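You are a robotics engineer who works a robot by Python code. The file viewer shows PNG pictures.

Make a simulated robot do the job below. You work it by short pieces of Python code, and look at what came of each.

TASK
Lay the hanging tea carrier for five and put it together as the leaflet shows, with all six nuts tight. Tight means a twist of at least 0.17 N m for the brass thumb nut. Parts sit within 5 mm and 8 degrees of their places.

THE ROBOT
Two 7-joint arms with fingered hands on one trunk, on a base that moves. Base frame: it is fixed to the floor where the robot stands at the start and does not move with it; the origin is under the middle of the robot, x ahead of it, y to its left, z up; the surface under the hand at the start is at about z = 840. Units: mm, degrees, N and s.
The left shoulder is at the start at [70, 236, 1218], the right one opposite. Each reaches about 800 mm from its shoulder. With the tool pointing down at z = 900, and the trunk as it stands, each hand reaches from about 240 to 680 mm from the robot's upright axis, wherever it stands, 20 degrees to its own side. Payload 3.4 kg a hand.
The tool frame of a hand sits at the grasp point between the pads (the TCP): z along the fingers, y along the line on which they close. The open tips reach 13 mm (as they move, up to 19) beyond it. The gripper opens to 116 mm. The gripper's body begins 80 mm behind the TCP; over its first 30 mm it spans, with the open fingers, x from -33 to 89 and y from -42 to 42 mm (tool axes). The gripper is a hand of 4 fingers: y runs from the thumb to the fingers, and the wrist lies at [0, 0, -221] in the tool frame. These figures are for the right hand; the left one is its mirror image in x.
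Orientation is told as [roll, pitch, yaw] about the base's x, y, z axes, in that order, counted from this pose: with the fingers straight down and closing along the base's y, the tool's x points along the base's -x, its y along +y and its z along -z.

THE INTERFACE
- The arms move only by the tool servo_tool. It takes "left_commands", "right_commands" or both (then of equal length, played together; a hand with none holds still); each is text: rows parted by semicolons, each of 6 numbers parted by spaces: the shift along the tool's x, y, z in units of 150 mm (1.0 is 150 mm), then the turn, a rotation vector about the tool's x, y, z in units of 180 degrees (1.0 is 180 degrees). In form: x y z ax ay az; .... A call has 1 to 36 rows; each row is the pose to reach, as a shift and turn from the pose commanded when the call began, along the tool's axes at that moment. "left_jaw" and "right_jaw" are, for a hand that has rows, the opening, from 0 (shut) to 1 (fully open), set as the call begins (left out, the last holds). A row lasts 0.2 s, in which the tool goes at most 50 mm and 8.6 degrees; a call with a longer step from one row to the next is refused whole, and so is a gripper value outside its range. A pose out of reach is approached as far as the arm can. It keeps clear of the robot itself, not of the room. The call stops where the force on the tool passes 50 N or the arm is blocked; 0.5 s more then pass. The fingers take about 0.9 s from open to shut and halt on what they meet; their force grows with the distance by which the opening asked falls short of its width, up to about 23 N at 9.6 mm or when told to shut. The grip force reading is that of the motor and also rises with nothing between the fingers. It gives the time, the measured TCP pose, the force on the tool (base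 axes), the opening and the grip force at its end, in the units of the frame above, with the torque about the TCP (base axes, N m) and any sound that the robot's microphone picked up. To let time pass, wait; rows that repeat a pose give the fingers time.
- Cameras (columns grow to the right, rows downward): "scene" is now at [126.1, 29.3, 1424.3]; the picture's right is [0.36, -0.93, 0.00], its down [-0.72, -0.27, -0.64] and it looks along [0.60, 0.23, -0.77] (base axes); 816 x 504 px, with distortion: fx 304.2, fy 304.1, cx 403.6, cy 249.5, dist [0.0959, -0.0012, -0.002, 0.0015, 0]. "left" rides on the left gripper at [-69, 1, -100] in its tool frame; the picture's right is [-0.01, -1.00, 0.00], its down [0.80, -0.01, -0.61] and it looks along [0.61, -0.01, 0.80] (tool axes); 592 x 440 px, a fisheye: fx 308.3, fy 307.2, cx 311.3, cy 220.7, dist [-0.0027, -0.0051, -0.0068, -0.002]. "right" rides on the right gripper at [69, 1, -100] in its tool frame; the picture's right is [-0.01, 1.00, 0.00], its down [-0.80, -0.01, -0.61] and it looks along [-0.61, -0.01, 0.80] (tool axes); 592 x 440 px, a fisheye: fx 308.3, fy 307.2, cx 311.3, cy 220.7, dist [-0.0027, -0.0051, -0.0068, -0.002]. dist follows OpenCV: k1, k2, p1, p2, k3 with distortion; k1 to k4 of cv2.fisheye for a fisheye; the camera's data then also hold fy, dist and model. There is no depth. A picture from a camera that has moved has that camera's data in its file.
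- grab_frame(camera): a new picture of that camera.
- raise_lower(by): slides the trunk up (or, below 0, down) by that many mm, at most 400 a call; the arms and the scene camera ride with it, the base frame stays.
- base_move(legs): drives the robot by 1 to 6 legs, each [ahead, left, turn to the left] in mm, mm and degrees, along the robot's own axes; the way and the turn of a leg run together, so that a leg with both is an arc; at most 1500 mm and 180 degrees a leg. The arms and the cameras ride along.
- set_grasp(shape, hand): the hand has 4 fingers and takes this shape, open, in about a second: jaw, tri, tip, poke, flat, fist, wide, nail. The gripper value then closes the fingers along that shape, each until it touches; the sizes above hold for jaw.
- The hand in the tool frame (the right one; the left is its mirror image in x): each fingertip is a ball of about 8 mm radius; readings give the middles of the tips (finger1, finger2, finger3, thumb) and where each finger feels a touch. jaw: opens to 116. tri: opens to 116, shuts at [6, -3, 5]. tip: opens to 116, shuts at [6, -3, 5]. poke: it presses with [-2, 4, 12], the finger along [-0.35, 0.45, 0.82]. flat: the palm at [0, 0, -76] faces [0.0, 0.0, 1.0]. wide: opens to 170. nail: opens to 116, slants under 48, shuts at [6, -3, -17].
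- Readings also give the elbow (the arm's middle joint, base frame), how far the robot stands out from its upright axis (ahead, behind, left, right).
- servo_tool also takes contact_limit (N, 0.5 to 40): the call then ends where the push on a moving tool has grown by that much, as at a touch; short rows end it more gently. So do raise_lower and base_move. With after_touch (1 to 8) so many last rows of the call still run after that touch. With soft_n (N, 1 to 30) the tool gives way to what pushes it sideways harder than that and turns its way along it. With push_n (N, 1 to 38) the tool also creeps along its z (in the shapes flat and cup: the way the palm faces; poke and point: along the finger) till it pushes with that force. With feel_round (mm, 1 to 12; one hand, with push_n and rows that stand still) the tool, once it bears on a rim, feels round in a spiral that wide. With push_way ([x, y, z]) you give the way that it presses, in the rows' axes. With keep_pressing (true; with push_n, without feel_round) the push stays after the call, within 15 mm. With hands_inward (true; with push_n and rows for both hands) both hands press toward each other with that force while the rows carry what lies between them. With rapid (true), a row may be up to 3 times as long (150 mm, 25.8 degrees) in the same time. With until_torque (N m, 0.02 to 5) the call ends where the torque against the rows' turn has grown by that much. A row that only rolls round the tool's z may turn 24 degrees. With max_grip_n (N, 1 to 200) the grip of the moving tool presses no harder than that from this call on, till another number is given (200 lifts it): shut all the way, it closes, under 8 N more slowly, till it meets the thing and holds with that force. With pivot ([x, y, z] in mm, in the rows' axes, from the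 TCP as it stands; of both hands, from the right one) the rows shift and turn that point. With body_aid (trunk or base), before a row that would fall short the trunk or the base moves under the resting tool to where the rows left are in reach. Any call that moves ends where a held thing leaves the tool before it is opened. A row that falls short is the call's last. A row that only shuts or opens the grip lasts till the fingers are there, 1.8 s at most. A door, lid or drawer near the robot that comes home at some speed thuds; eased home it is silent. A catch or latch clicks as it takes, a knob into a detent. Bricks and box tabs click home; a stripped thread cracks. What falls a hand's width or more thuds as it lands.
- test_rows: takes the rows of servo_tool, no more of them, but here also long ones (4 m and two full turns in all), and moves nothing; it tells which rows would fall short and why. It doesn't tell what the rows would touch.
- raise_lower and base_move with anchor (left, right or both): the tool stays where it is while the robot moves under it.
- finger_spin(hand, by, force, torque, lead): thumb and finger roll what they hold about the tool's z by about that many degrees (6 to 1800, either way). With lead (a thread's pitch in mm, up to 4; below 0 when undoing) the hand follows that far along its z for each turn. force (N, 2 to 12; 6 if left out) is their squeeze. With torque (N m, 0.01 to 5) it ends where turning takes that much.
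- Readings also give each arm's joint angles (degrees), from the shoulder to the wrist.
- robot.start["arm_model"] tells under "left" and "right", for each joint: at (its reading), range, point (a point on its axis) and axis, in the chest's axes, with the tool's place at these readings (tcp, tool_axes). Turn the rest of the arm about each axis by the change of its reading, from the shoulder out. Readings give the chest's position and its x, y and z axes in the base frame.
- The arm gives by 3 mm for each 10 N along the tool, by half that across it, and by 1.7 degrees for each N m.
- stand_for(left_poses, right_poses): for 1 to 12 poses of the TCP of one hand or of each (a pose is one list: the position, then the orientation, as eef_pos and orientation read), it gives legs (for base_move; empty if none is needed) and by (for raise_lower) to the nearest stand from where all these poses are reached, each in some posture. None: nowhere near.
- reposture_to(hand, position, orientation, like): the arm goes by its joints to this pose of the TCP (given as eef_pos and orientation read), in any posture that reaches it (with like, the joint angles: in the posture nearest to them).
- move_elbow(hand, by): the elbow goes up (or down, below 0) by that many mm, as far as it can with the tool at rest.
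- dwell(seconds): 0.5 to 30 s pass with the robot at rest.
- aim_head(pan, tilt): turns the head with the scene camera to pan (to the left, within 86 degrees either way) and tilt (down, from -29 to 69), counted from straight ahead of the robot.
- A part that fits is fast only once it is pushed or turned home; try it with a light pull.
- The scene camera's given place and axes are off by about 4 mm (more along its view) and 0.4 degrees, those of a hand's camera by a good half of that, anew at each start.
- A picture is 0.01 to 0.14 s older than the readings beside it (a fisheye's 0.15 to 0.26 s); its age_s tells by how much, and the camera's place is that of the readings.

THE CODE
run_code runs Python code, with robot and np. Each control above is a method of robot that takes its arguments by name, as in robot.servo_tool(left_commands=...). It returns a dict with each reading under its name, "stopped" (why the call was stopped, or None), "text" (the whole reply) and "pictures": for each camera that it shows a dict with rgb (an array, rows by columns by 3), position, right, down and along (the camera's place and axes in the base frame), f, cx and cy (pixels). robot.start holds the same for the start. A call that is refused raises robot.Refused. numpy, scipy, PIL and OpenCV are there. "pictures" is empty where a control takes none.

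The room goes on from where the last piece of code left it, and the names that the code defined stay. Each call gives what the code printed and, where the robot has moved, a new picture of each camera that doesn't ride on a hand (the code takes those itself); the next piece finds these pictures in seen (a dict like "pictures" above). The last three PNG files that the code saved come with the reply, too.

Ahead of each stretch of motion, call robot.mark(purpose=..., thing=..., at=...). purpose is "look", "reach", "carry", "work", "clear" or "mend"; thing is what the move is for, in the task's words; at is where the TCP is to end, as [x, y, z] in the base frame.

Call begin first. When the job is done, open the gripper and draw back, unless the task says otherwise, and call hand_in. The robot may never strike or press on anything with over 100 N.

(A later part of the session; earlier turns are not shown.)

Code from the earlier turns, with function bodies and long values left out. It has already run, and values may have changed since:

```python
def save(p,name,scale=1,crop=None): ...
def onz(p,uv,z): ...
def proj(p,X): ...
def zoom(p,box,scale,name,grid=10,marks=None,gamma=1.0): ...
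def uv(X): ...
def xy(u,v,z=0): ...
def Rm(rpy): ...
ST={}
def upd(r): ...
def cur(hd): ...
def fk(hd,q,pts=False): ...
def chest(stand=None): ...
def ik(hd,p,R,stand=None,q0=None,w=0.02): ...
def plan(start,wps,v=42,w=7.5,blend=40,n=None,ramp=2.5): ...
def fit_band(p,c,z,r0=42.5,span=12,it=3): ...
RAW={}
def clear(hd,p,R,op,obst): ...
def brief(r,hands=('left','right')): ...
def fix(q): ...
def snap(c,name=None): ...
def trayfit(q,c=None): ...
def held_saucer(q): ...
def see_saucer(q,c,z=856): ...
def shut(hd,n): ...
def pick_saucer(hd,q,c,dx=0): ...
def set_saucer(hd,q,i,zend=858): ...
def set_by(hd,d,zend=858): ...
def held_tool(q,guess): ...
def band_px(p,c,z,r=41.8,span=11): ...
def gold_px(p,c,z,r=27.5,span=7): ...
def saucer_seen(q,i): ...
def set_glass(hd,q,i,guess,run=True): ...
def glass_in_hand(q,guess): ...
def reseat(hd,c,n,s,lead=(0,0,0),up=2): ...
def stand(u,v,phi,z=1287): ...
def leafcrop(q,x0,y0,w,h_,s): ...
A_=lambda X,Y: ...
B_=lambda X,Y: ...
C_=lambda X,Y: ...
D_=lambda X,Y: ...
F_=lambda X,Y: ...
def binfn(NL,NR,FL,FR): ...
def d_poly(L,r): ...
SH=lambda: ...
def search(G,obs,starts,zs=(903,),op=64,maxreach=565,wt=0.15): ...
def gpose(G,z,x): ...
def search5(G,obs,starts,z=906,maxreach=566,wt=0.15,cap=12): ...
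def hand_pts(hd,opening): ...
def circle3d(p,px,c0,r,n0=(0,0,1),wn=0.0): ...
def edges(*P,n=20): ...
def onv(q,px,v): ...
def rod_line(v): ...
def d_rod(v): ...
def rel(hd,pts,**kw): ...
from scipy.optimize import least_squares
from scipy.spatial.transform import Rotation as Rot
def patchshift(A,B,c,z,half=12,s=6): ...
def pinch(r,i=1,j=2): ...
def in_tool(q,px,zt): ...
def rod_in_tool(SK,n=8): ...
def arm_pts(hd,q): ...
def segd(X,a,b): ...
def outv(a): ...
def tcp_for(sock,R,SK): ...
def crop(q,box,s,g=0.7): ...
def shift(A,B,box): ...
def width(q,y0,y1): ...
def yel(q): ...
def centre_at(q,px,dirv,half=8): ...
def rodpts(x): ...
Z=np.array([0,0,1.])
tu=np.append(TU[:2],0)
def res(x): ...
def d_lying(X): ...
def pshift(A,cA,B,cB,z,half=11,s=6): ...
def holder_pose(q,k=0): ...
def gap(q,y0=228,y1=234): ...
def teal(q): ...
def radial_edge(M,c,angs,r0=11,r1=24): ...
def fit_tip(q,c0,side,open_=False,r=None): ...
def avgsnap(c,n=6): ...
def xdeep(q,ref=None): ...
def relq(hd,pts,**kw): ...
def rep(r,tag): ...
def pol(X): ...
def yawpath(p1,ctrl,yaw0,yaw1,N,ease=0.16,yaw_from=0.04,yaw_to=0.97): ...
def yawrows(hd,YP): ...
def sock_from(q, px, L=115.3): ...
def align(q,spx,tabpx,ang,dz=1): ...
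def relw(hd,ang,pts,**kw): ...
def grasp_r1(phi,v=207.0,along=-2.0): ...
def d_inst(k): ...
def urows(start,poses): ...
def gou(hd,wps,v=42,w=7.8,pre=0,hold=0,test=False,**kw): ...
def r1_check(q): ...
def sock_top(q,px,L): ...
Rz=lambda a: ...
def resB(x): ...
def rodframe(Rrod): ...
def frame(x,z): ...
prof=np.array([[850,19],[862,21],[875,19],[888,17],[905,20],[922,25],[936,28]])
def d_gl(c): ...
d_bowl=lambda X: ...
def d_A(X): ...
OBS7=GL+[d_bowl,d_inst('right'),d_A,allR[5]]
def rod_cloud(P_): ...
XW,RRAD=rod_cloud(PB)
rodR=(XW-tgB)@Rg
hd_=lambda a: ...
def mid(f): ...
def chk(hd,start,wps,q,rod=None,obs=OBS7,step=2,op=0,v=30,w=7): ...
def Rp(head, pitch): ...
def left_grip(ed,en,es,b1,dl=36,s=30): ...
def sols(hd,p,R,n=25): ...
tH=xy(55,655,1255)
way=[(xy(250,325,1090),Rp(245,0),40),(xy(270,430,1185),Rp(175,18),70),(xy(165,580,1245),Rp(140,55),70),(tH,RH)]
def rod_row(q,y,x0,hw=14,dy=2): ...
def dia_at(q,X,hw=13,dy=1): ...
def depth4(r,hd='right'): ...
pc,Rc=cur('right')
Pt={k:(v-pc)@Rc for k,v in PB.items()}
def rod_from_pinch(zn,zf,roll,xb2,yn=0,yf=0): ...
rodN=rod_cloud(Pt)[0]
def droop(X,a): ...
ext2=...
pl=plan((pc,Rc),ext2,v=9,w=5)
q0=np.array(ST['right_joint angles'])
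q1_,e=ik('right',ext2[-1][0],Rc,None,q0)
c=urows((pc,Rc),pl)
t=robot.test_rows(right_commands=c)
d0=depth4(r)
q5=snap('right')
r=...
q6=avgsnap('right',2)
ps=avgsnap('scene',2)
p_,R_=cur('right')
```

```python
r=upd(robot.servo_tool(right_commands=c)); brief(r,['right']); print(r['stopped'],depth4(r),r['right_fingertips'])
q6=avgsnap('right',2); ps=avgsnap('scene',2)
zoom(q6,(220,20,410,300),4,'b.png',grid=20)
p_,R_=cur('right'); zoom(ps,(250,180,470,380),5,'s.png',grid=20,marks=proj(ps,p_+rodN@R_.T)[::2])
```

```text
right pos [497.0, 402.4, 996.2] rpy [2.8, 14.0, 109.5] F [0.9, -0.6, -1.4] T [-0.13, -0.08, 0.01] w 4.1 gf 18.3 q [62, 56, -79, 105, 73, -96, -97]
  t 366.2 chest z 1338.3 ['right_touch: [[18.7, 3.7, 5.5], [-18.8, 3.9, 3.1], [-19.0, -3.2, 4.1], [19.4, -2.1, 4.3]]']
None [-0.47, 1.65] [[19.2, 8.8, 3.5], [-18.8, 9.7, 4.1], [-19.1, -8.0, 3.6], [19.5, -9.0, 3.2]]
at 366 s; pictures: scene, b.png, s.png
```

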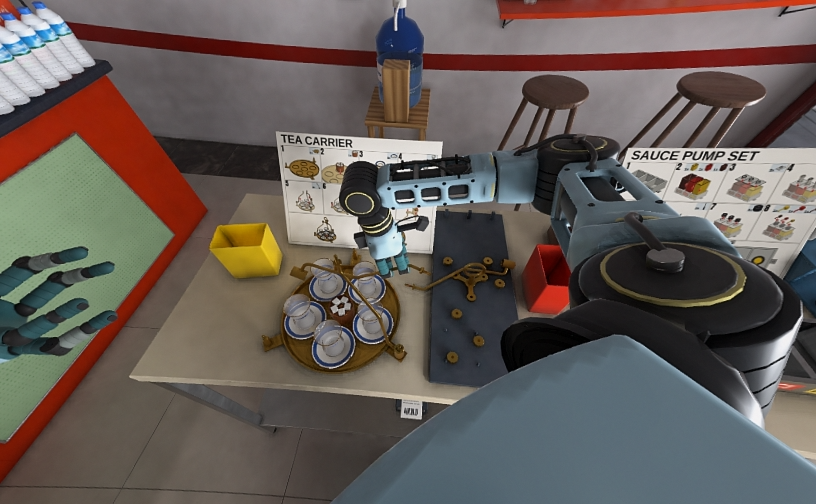

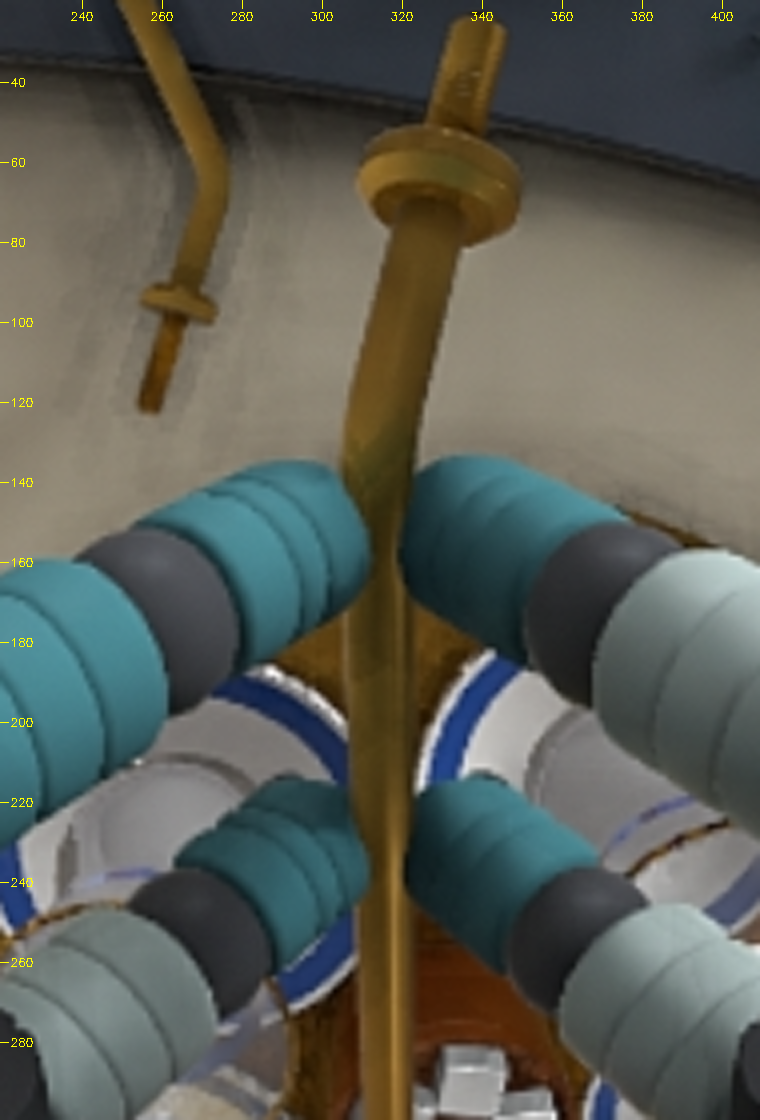

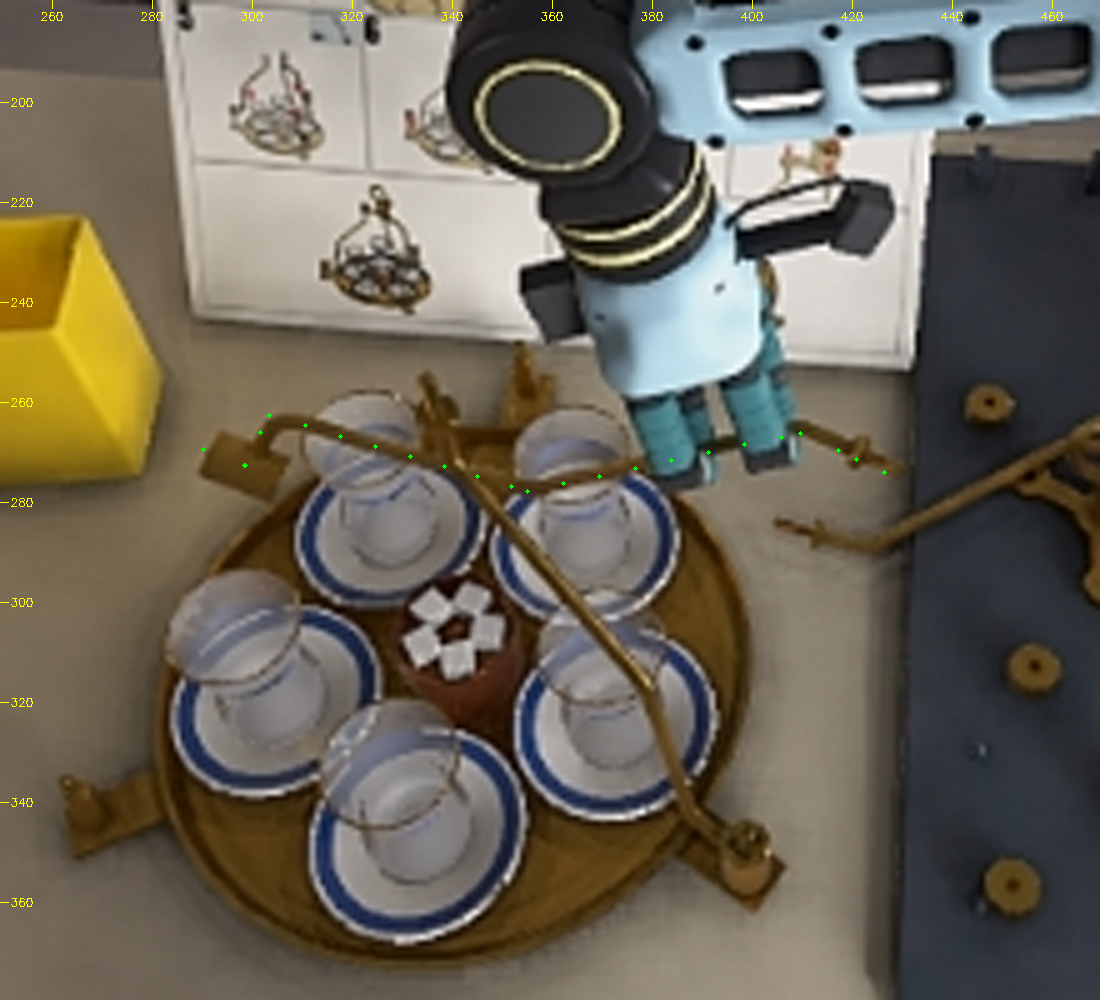

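```python
robot.mark(purpose='carry',thing='rod for the left post: to the left hand',at=[float(x) for x in tH])
pl=gou('right',way,v=30,w=7,test=True)
t=robot.test_rows(right_commands=urows(cur('right'),pl))
if t['text'].startswith('every row'):
    r=gou('right',way,v=30,w=7); print(r['stopped'],depth4(r))
    q7=avgsnap('right',2); l1=avgsnap('left',4)
    zoom(q7,(220,20,410,300),4,'b.png',grid=20); save(l1,'l.png',2)
```

```text
31 every row is in reach
right fingertips at the last pose, as now bent (base frame): [[289.0, 712.0, 1274.0], [292.0, 709.0, 1236.0], [281.0, 696.0, 1236.0], [279.0, 698.0, 1274.0]]
right pos [382.3, 653.3, 1247.4] rpy [1.2, 61.4, -32.2] F [1.1, -1.0, -0.3] T [0.03, 0.03, -0.02] w 0.0 gf 14.7 q [69, 35, -53, 79, 118, -74, 32]
  t 372.2 chest z 1337.7 ['heard: thud', 'stopped in row 28 (right hand): the held thing left the tool; the commanded pose is now the measured one']
stopped in row 28 (right hand): the held thing left the tool; the commanded pose is now the measured one [None, None]
at 373 s; pictures: scene, b.png, l.png
```

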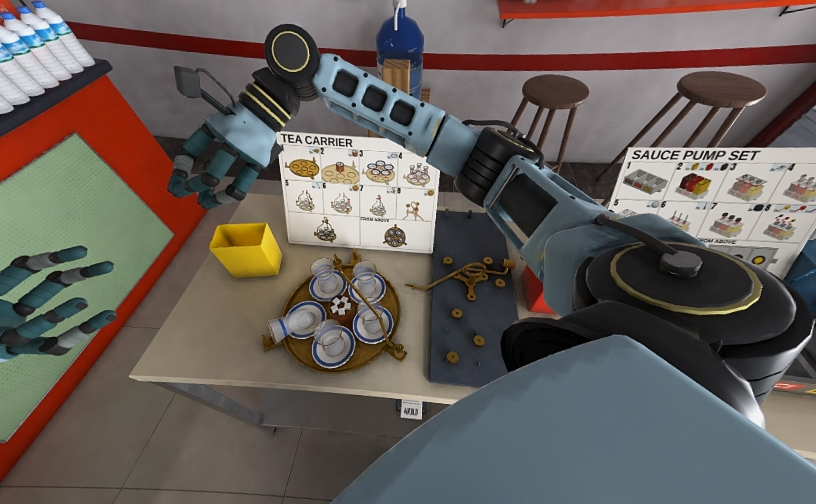

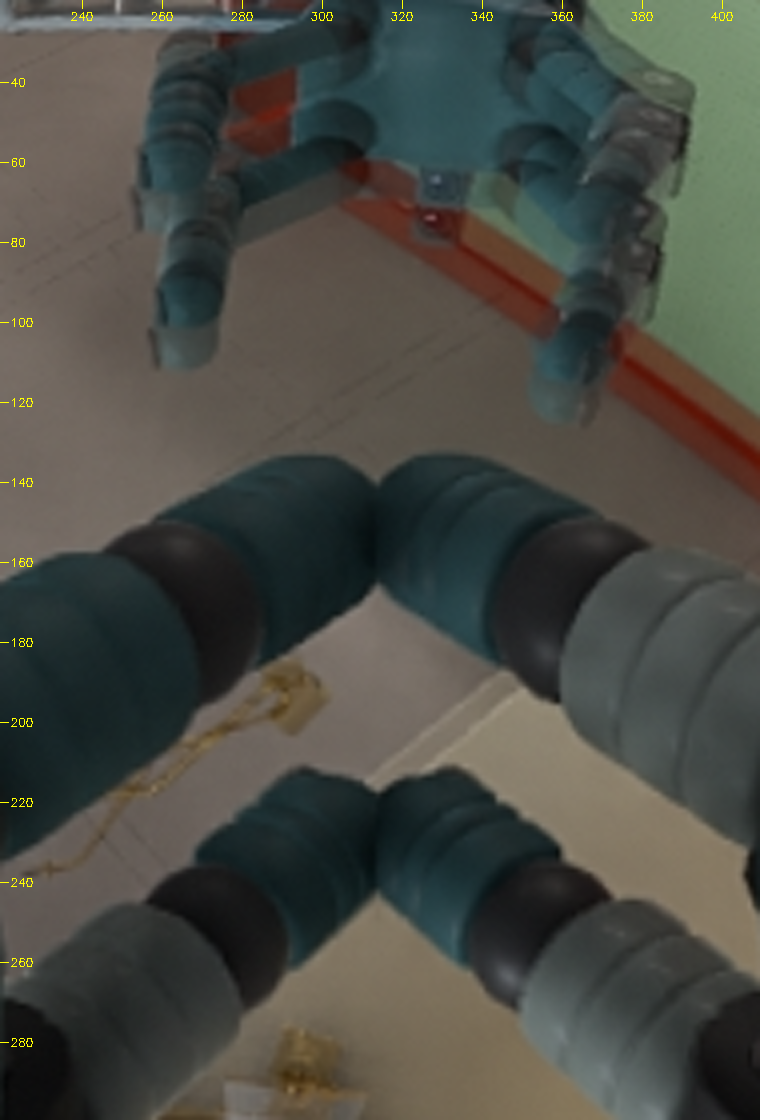

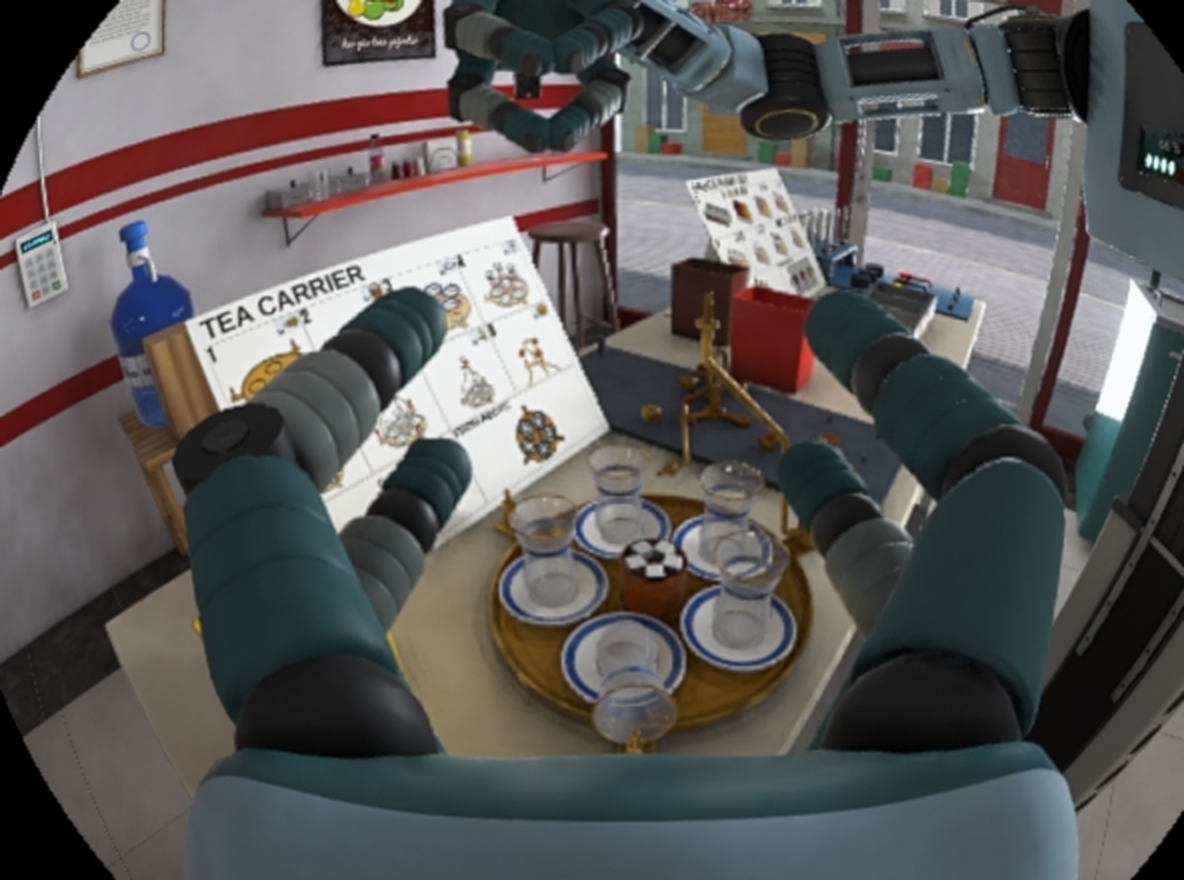

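```python
RAW['drop3']=q7
r=upd(robot.dwell(seconds=1.5)); brief(r)
ps=avgsnap('scene',4); pr=avgsnap('right',4); l1=avgsnap('left',4)
zoom(ps,(230,230,430,400),5,'s.png',grid=20); save(pr,'r.png',2); save(l1,'l.png',2)
```

```text
left pos [252.7, 742.4, 1180.6] rpy [173.0, -83.9, 141.1] F [0.3, -0.6, 0.7] T [0.0, 0.01, 0.0] w 70.0 gf 0.0 q [47, 28, -33, 54, 137, -93, -1]
right pos [383.0, 653.0, 1246.4] rpy [1.3, 60.8, -31.9] F [0.1, -0.7, 0.5] T [0.0, -0.03, 0.01] w 0.0 gf 18.1 q [69, 35, -53, 79, 118, -74, 32]
  t 374.7 chest z 1337.7 []
at 375 s; pictures: scene, s.png, r.png, l.png
```

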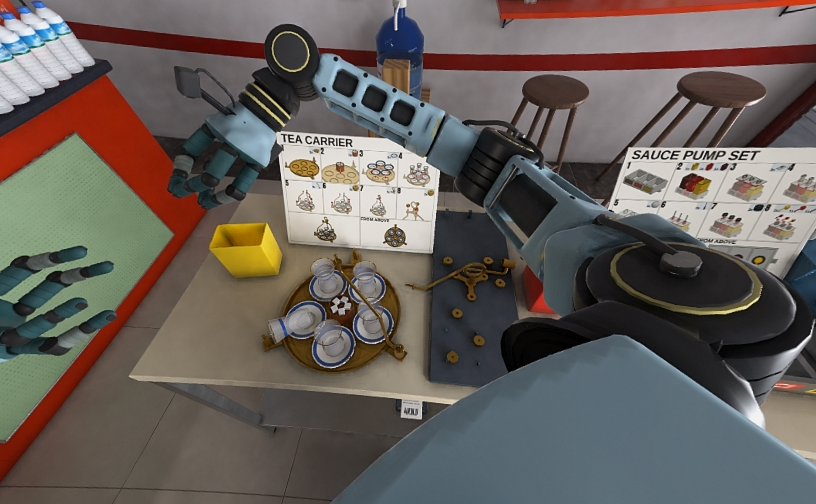

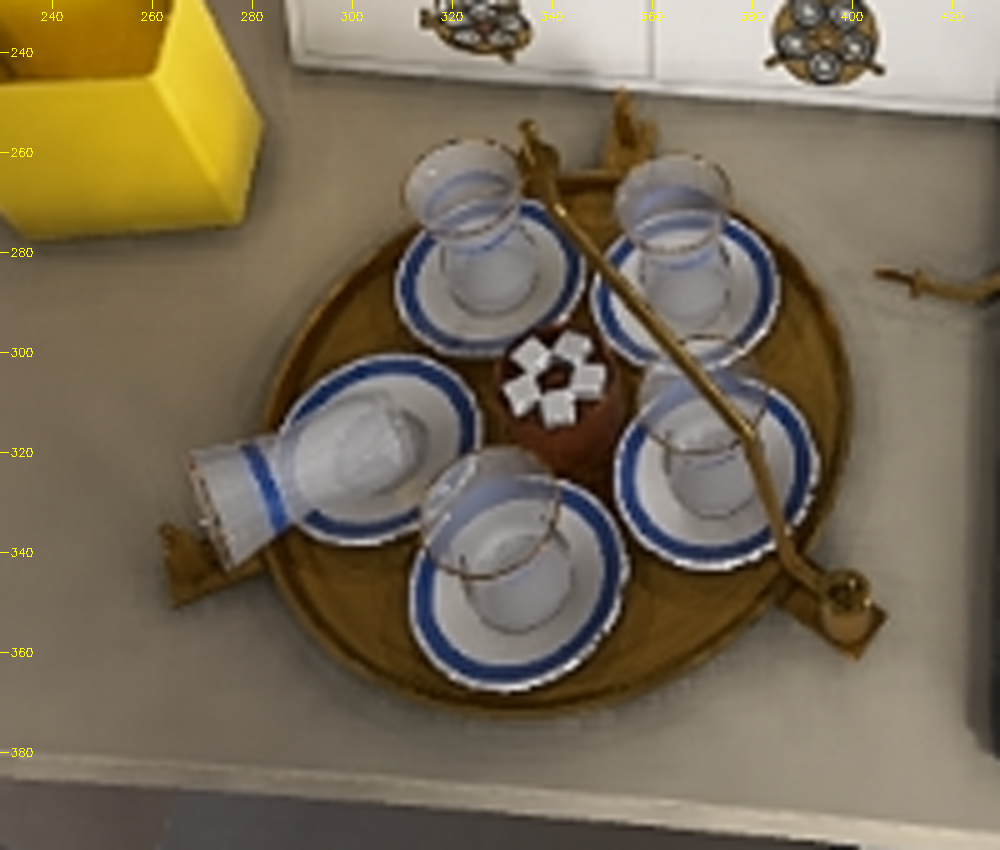

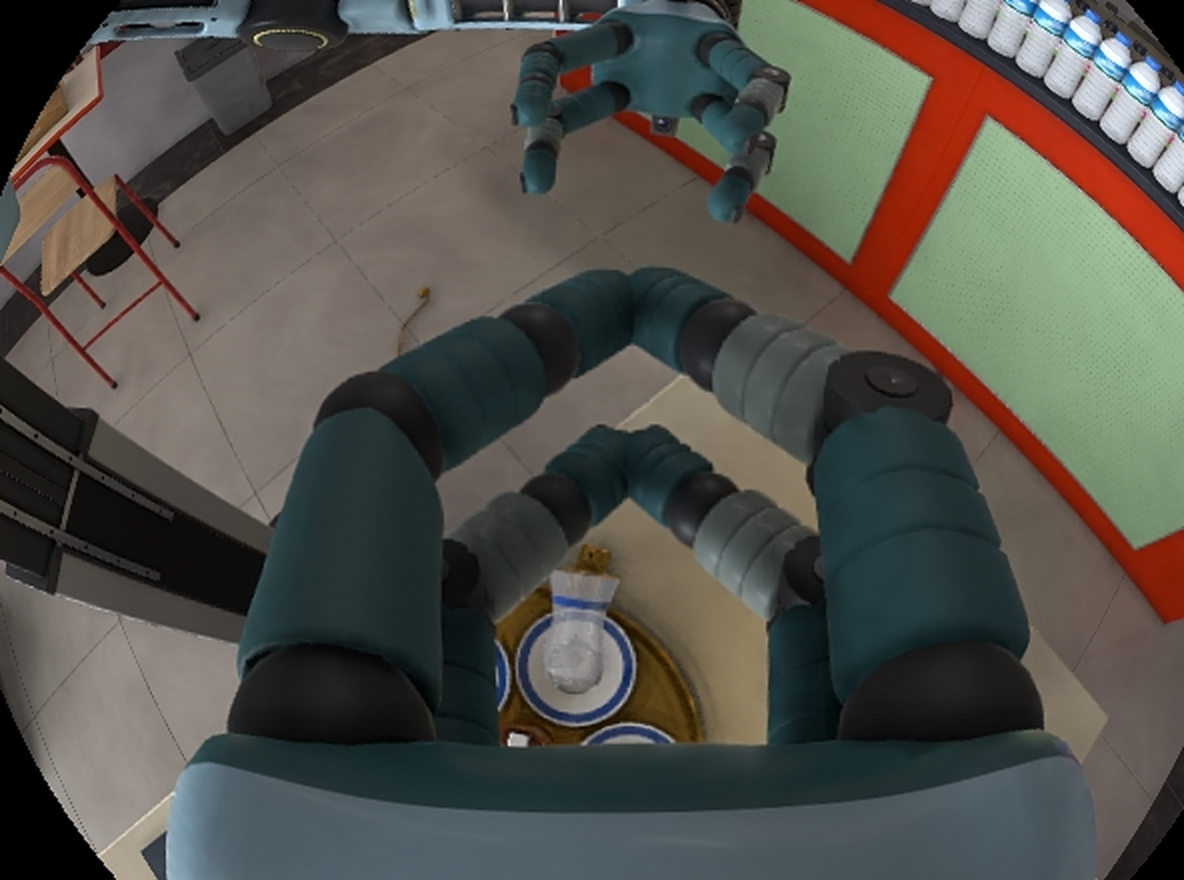

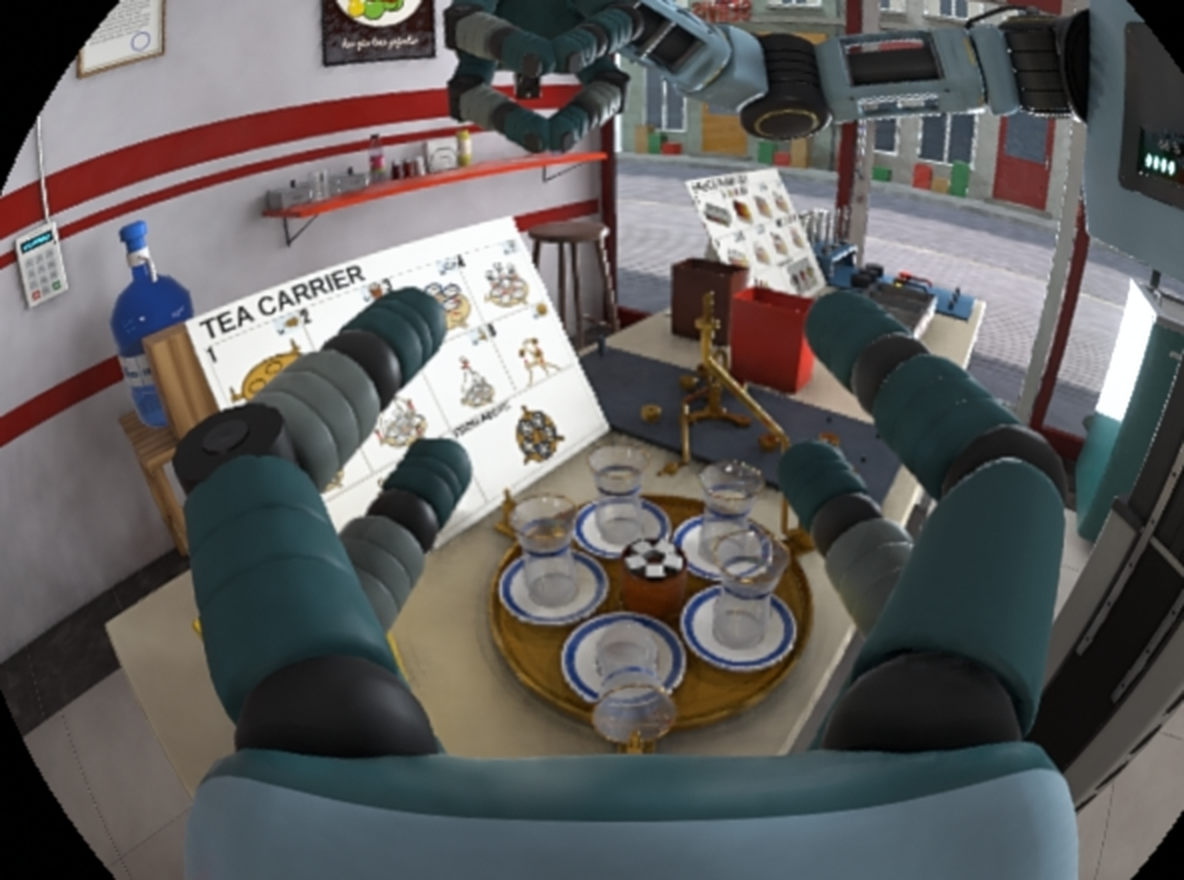

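```python
RAW['floorR']=pr; RAW['tipS']=ps; RAW['tipL']=l1
q=np.array([62,56,-79,105,73,-96,-97.])
for i,(pp,Rr_) in enumerate(pl):
    q,e=ik('right',pp,Rr_,None,q); A=arm_pts('right',q); X=pp+rodN@Rr_.T
    if i%2 or 14<i<26: print(i+1,np.round(q),'fore',int((segd(X,A[3],A[5])-RRAD).min()),'upper',int((segd(X,A[1],A[3])-RRAD).min()),'elbow in tool',np.round((A[3]-pp)@Rr_))
X=onz(pr,(212,147),10); print('socket on floor',np.round(X),np.round(uv(X)),np.round(uv(onz(pr,(201,166),5))))
print(robot.stand_for(left_poses=[[float(X[0]),float(X[1]),12,0,0,0]]))
print({k:v for k,v in robot.start.items() if k not in('pictures','arm_model','text')})
```

```text
2 [ 63.  58. -77. 106.  75. -96. -93.] fore 219 upper 327 elbow in tool [ 300.   45. -196.]
4 [ 64.  63. -73. 109.  78. -95. -83.] fore 220 upper 330 elbow in tool [ 304.   -7. -200.]
6 [ 66.  67. -69. 111.  81. -94. -73.] fore 221 upper 335 elbow in tool [ 298.  -62. -205.]
8 [ 68.  65. -67. 108.  84. -96. -62.] fore 219 upper 328 elbow in tool [ 279. -119. -190.]
10 [  71.   60.  -66.  101.   87. -101.  -50.] fore 215 upper 315 elbow in tool [ 247. -169. -165.]
12 [  74.   55.  -66.   94.   90. -105.  -39.] fore 211 upper 307 elbow in tool [ 206. -211. -144.]
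14 [  76.   50.  -65.   86.   92. -107.  -27.] fore 209 upper 304 elbow in tool [ 158. -244. -130.]
16 [  78.   45.  -64.   79.   94. -109.  -15.] fore 208 upper 304 elbow in tool [ 102. -269. -122.]
17 [  79.   43.  -64.   76.   95. -109.   -9.] fore 209 upper 305 elbow in tool [  71. -278. -120.]
18 [  80.   41.  -63.   73.   97. -109.   -3.] fore 209 upper 308 elbow in tool [  45. -284. -120.]
19 [  80.   39.  -61.   70.  101. -108.    0.] fore 210 upper 313 elbow in tool [  26. -288. -125.]
20 [  79.   38.  -59.   68.  104. -105.    5.] fore 212 upper 320 elbow in tool [   2. -292. -134.]
21 [  78.   36.  -58.   67.  106. -102.   10.] fore 215 upper 325 elbow in tool [ -26. -295. -148.]
22 [ 77.  35. -56.  68. 109. -99.  16.] fore 218 upper 319 elbow in tool [ -54. -295. -167.]
23 [ 75.  35. -54.  69. 111. -94.  21.] fore 220 upper 314 elbow in tool [ -83. -292. -190.]
24 [ 73.  34. -53.  71. 113. -89.  26.] fore 221 upper 312 elbow in tool [-110. -284. -218.]
25 [ 70.  35. -52.  75. 114. -82.  31.] fore 221 upper 314 elbow in tool [-134. -272. -250.]
26 [ 67.  33. -50.  77. 115. -76.  33.] fore 221 upper 327 elbow in tool [-139. -265. -281.]
28 [ 60.  30. -48.  84. 117. -63.  33.] fore 221 upper 363 elbow in tool [-130. -244. -349.]
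30 [ 53.  26. -46.  87. 117. -52.  32.] fore 221 upper 397 elbow in tool [-107. -224. -399.]
socket on floor [-736.  729.   10.] [-957.  827.   10.] [-894.  711.    5.]
{'stopped': None, 'text': 'legs: [[0.0, 375.0, 0.0]]\nby: -800.0', 'legs': [[0.0, 375.0, 0.0]], 'by': -800.0, 'pictures': {}}
{'stopped': None, 'time': 0.0, 'left_eef_pos': [347.8, 324.5, 1123.0], 'left_orientation': [0.0, 0.0, 0.0], 'left_ft_force': [0.4, -0.7, -0.3], 'left_wrist_torque': [0.0, -0.03, 0.03], 'left_grip_width': 116.0, 'left_finger_force': 0.1, 'left_shape': 'jaw', 'left_fingertips': [[-19.4, 65.7, 4.6], [19.1, 66.1, 5.3], [19.3, -66.0, 4.5], [-19.7, -65.4, 5.0]], 'left_joint angles': [64.9, 79.9, -37.1, 125.9, -76.4, 115.1, -43.0], 'left_elbow': [138.6, 500.9, 1212.2], 'right_eef_pos': [473.9, -26.1, 1152.1], 'right_orientation': [-0.1, 0.0, -0.1], 'right_ft_force': [0.1, -0.2, -0.1], 'right_wrist_torque': [-0.02, 0.01, 0.02], 'right_grip_width': 116.0, 'right_finger_force': 0.0, 'right_shape': 'jaw', 'right_fingertips': [[18.6, 66.5, 5.6], [-18.8, 66.0, 5.0], [-18.7, -65.9, 5.5], [18.5, -66.3, 4.4]], 'right_joint angles': [93.2, 12.9, -65.6, 80.5, 88.8, -115.3, -22.0], 'right_elbow': [342.6, -271.0, 1249.0], 'trunk travel left (down, up)': [-725.0, 215.0], 'robot x, y, heading': [-1.3, -2.0, -0.1], 'stands out': [520.0, 263.0, 574.0, 343.0], 'chest position': [3.5, 1.7, 1219.0], 'chest axes': [[1.0, 0.0, -0.0025], [0.0, 1.0, -0.0012], [0.0025, 0.0012, 1.0]], 'head pan, tilt': [20.8, 50.3]}
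at 375 s; pictures: scene
```

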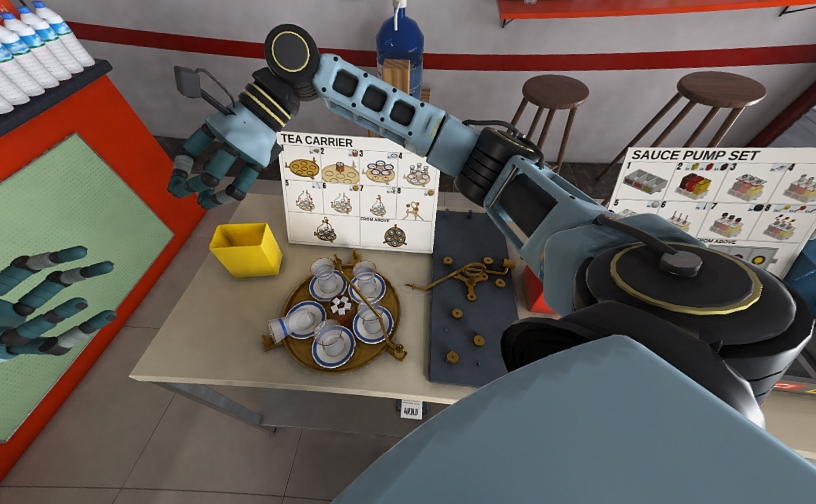

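```python
def tool_fk(hd,q):
    c,Rc=chest(); a,b=fk(hd,q); return c+Rc@a,Rc@b
def drift(hd,start,pl,q0,pts,org,dt=0.2,B=100.):
    """creep of held points (tool axes), from the velocity-product terms of the arm's joints"""
    Q=[ik(hd,*start,None,q0)[0]]
    for pp,Rr_ in pl: Q.append(ik(hd,pp,Rr_,None,Q[-1])[0])
    Q=np.array(Q); D=np.zeros((len(pts),3)); out=[]
    for a,b in zip(Q[:-1],Q[1:]):
        m=(a+b)/2; d=(b-a)/2
        (p0,R0),(p1,R1),(p2,R2)=[tool_fk(hd,m+s*d) for s in(-1,0,1)]
        w=Rot.from_matrix(R2@R0.T).as_rotvec()/dt
        for k,x in enumerate(pts):
            x=np.array(x,float); af=((p0+R0@x)+(p2+R2@x)-2*(p1+R1@x))/(dt/2)**2
            ar=np.cross(w,np.cross(w,R1@(x-org)))
            D[k]+=R1.T@(ar-af)/B*dt
        out.append(D.copy())
    return np.array(out),Q
st3=(np.array([497.0,402.4,996.2]),Rm([2.8,14.0,109.5]))
D,Q=drift('right',st3,pl,np.array([62,56,-79,105,73,-96,-97.]),[(19,0,4.6),(-19,0,4.6)],Pt['sb'])
for i in range(1,31,2): print(i+1,np.round(D[i],2).tolist(),np.round((Q[i+1]-Q[i])/0.2).astype(int))
```

```text
2 [[-0.07, -0.01, 0.0], [-0.07, -0.02, 0.0]] [ 2  8  7  5  6  1 15]
4 [[-0.43, -0.09, 0.01], [-0.43, -0.1, 0.01]] [ 3 12 10  7  9  3 25]
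6 [[-0.8, -0.16, 0.01], [-0.8, -0.17, 0.0]] [ 4  8  9  5  7  3 27]
8 [[-1.16, -0.23, 0.02], [-1.16, -0.25, 0.01]] [  6 -10   3 -15   9 -13  28]
10 [[-1.55, -0.33, 0.03], [-1.55, -0.35, 0.01]] [  7 -13   2 -18   7 -11  29]
12 [[-1.95, -0.39, 0.02], [-1.95, -0.43, -0.01]] [  7 -13   2 -19   6  -8  28]
14 [[-2.35, -0.43, -0.01], [-2.35, -0.47, -0.05]] [  6 -12   2 -19   6  -6  29]
16 [[-2.74, -0.44, -0.04], [-2.74, -0.49, -0.09]] [  5 -11   2 -16   5  -3  31]
18 [[-3.08, -0.44, -0.08], [-3.08, -0.49, -0.15]] [  3 -11   5 -17  10   2  26]
20 [[-3.39, -0.46, -0.06], [-3.39, -0.51, -0.14]] [ -3  -8   9 -10  15  10  23]
22 [[-3.73, -0.46, 0.05], [-3.73, -0.49, -0.06]] [-7 -5  8  2 13 19 26]
24 [[-4.09, -0.44, 0.21], [-4.09, -0.45, 0.07]] [-11  -1   8  13   9  27  26]
26 [[-4.44, -0.39, 0.45], [-4.44, -0.36, 0.29]] [-14  -7   7  12   6  30   7]
28 [[-4.86, -0.37, 0.83], [-4.86, -0.31, 0.66]] [-21  -9   6  16   3  35   0]
30 [[-5.19, -0.42, 1.12], [-5.19, -0.33, 0.94]] [-12 -10   2   5   0  20  -5]
at 375 s; pictures: none, as the robot has not moved
```

```python
zoom(pr,(245,260,335,370),10,'a.png',grid=10,gamma=0.8)
zoom(l1,(270,295,360,385),11,'b.png',grid=10,gamma=0.8)
zoom(ps,(255,295,335,355),13,'c.png',grid=10,gamma=0.8)
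```

```text
at 375 s; pictures: a.png, b.png, c.png
```

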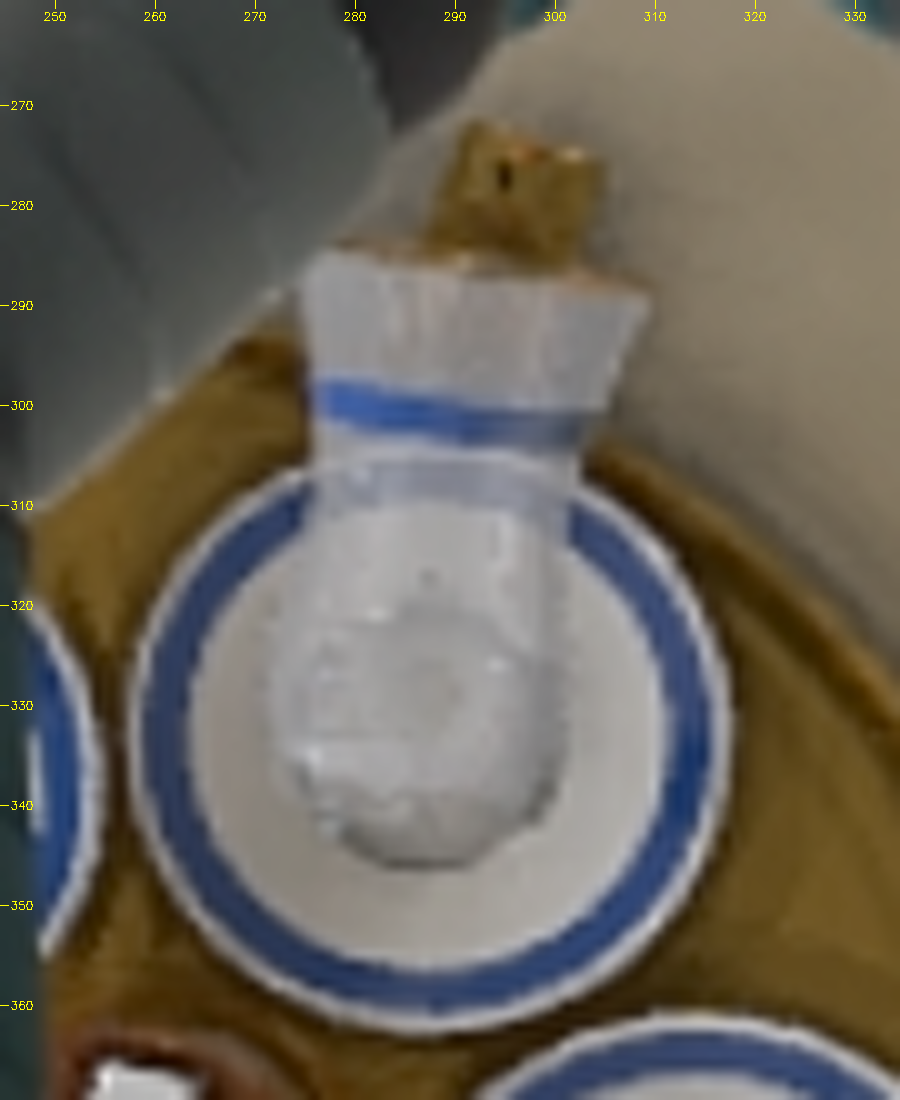

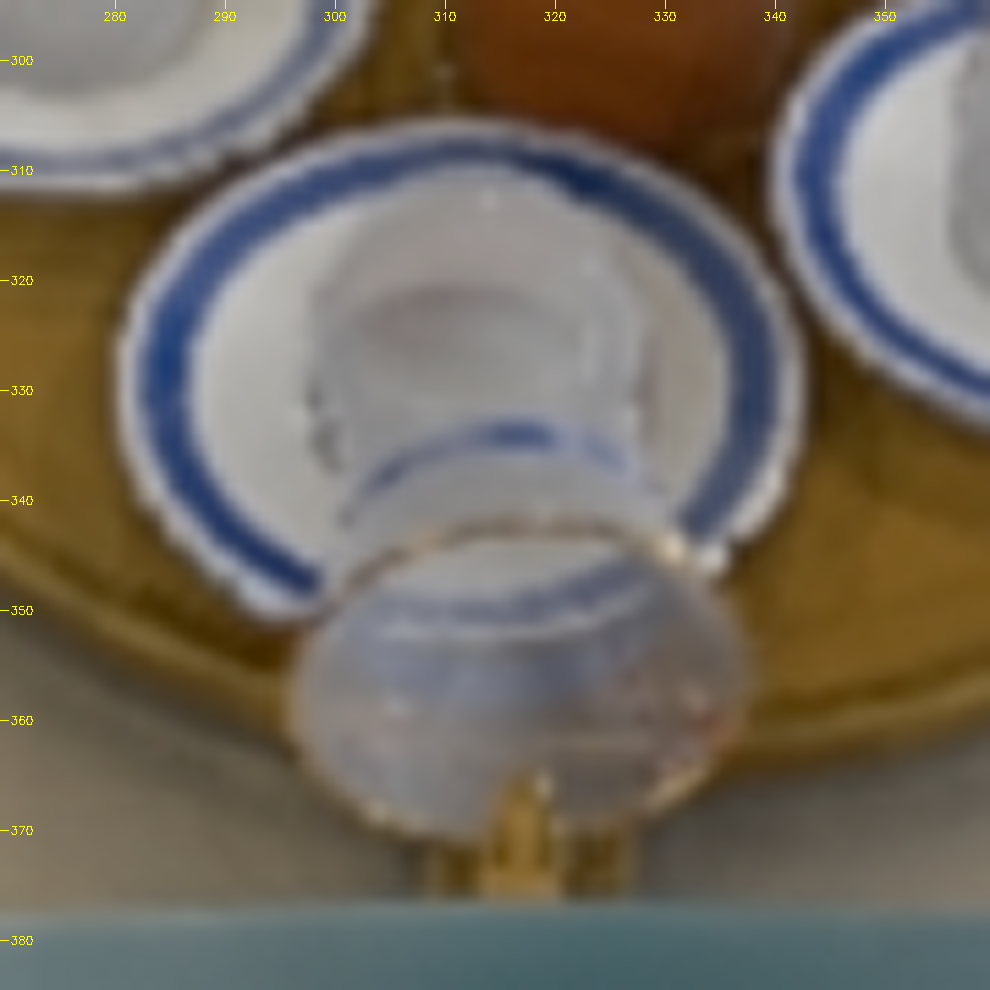

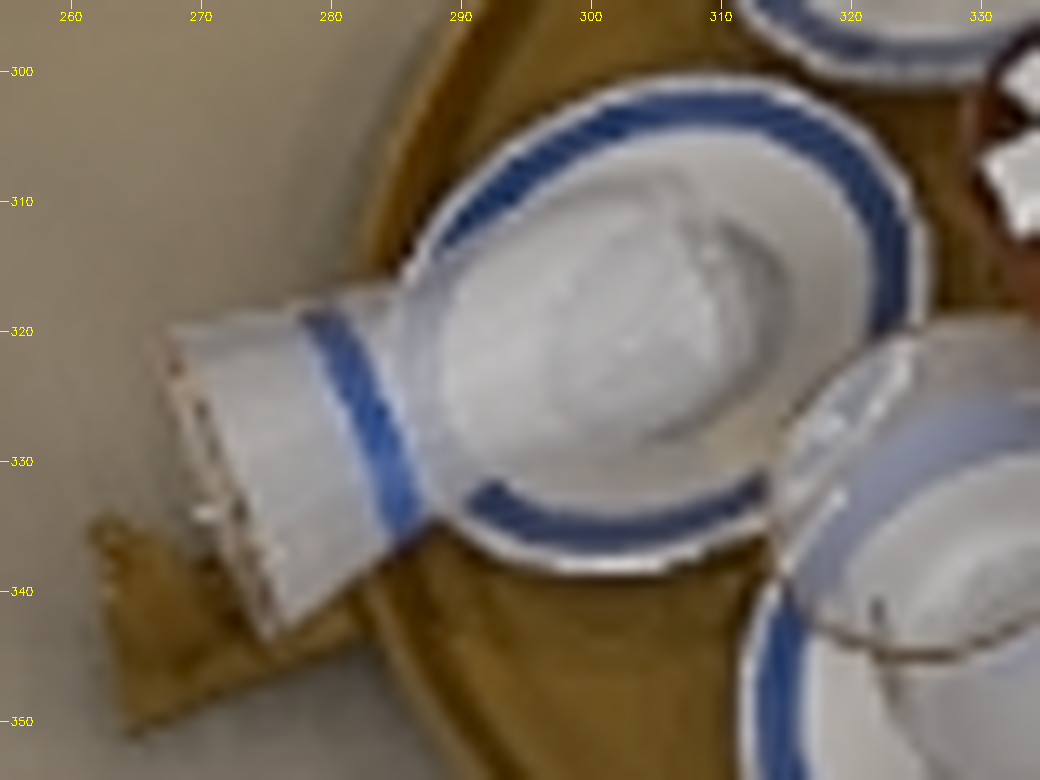

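```python
SG=xy(141.8,542.6,860)
def shifted(q,d): o=dict(q); o['position']=np.array(q['position'])+d; return o
cams={}
for nm,q in(('r',pr),('l',l1),('s',ps)):
    f=fit_band(q,SG,860); print(nm,None if f is None else (np.round(uv(f[0]),1),np.round(f[1:],2)))
    cams[nm]=shifted(q,np.r_[(SG-f[0])[:2],0]) if f is not None else q
rimpx={'l':[(296,358),(297.5,353),(301.5,347.7),(307,344.3),(313,342.6),(319,342.2),(326,343),(331,345),(335.5,349.5),(338,355),(337,360),(333.5,364.5),(329.5,367.2),(323,369.7),(310,370.7),(304,368.5),(299,364.5)],
 'r':[(277,284),(283,284.3),(290,285.3),(297,286),(303,287.3),(309,288.7)],
 's':[(267.5,321),(269,326),(270.7,331),(272.3,336),(274,340),(275.5,343)]}
ends={'r':[(275.3,285),(309.7,289.3)],'s':[(267,319.6),(275.6,343.6)]}
def gl_axis(x): return np.array([np.cos(x[3])*np.cos(x[4]),np.sin(x[3])*np.cos(x[4]),np.sin(x[4])])
def ring(c,n,r,N=360):
    a=np.cross(n,Z); a/=np.linalg.norm(a); b=np.cross(n,a); t=np.linspace(0,2*np.pi,N); return c+r*(np.outer(np.cos(t),a)+np.outer(np.sin(t),b))
def f(x):
    n=gl_axis(x); o=[]
    for k,P in rimpx.items():
        C=proj(cams[k],ring(x[:3],n,27.8,1500)); o+=[np.min(np.linalg.norm(C-np.array(p_),axis=1)) for p_ in P]
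        if k in ends:
            e=np.array(ends[k]); d=(e[1]-e[0])/np.linalg.norm(e[1]-e[0]); s=C@d; o+=[2*(s.min()-e[0]@d),2*(s.max()-e[1]@d)]
    b=x[:3]-86*n
    o+=list((proj(cams['r'],b)[0]-np.array([286,337.]))/2)+list((proj(cams['l'],b)[0]-np.array([312.8,322]))/np.array([1,4]))
    return np.array(o)
x0=np.r_[xy(110,605,885),np.radians(128),0.1]
s=least_squares(f,x0,x_scale=[1,1,1,.02,.02],diff_step=None,loss='soft_l1'); XG=s.x; nG=gl_axis(XG); cG=XG[:3]
print(np.round(uv(cG),1),np.degrees(XG[3:]),'base',np.round(uv(cG-86*nG),1),np.round(s.fun,1)); print(pol(cG))
def glass_marks(q): return proj(q,np.vstack([ring(cG-h_*nG,nG,r_,25) for h_,r_ in((0,27.8),(74,21),(86,19))]))
zoom(pr,(245,260,335,370),10,'a.png',grid=10,gamma=0.8,marks=glass_marks(cams['r']))
zoom(l1,(270,295,360,385),11,'b.png',grid=10,gamma=0.8,marks=glass_marks(cams['l']))
zoom(ps,(255,295,335,355),13,'c.png',grid=10,gamma=0.8,marks=glass_marks(cams['s']))
```

```text
r (array([141.7, 541. , 860. ]), array([41.7,  0.2, 74. ]))
l (array([140.6, 542.7, 860. ]), array([41.6,  0.1, 47. ]))
s (array([135.7, 542. , 860. ]), array([46.9,  0.6, 36. ]))
[ 94.2 596.2 886.5] [137.8  13.6] base [147.5 531.8 866.3] [ 0.4  0.8  0.6  0.4  0.4  0.5  0.1  0.1  0.1  0.7  0.7  0.3  0.   0.4  0.1  0.3  0.6  0.4  0.   0.1  0.3  0.1  0.1 -2.5  0.4  1.8  0.4  0.   0.2  0.2  1.
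  4.6  4.6 -1.   1.4 -0.5 -0.5]
(154.0, 127.2)
at 375 s; pictures: a.png, b.png, c.png
```

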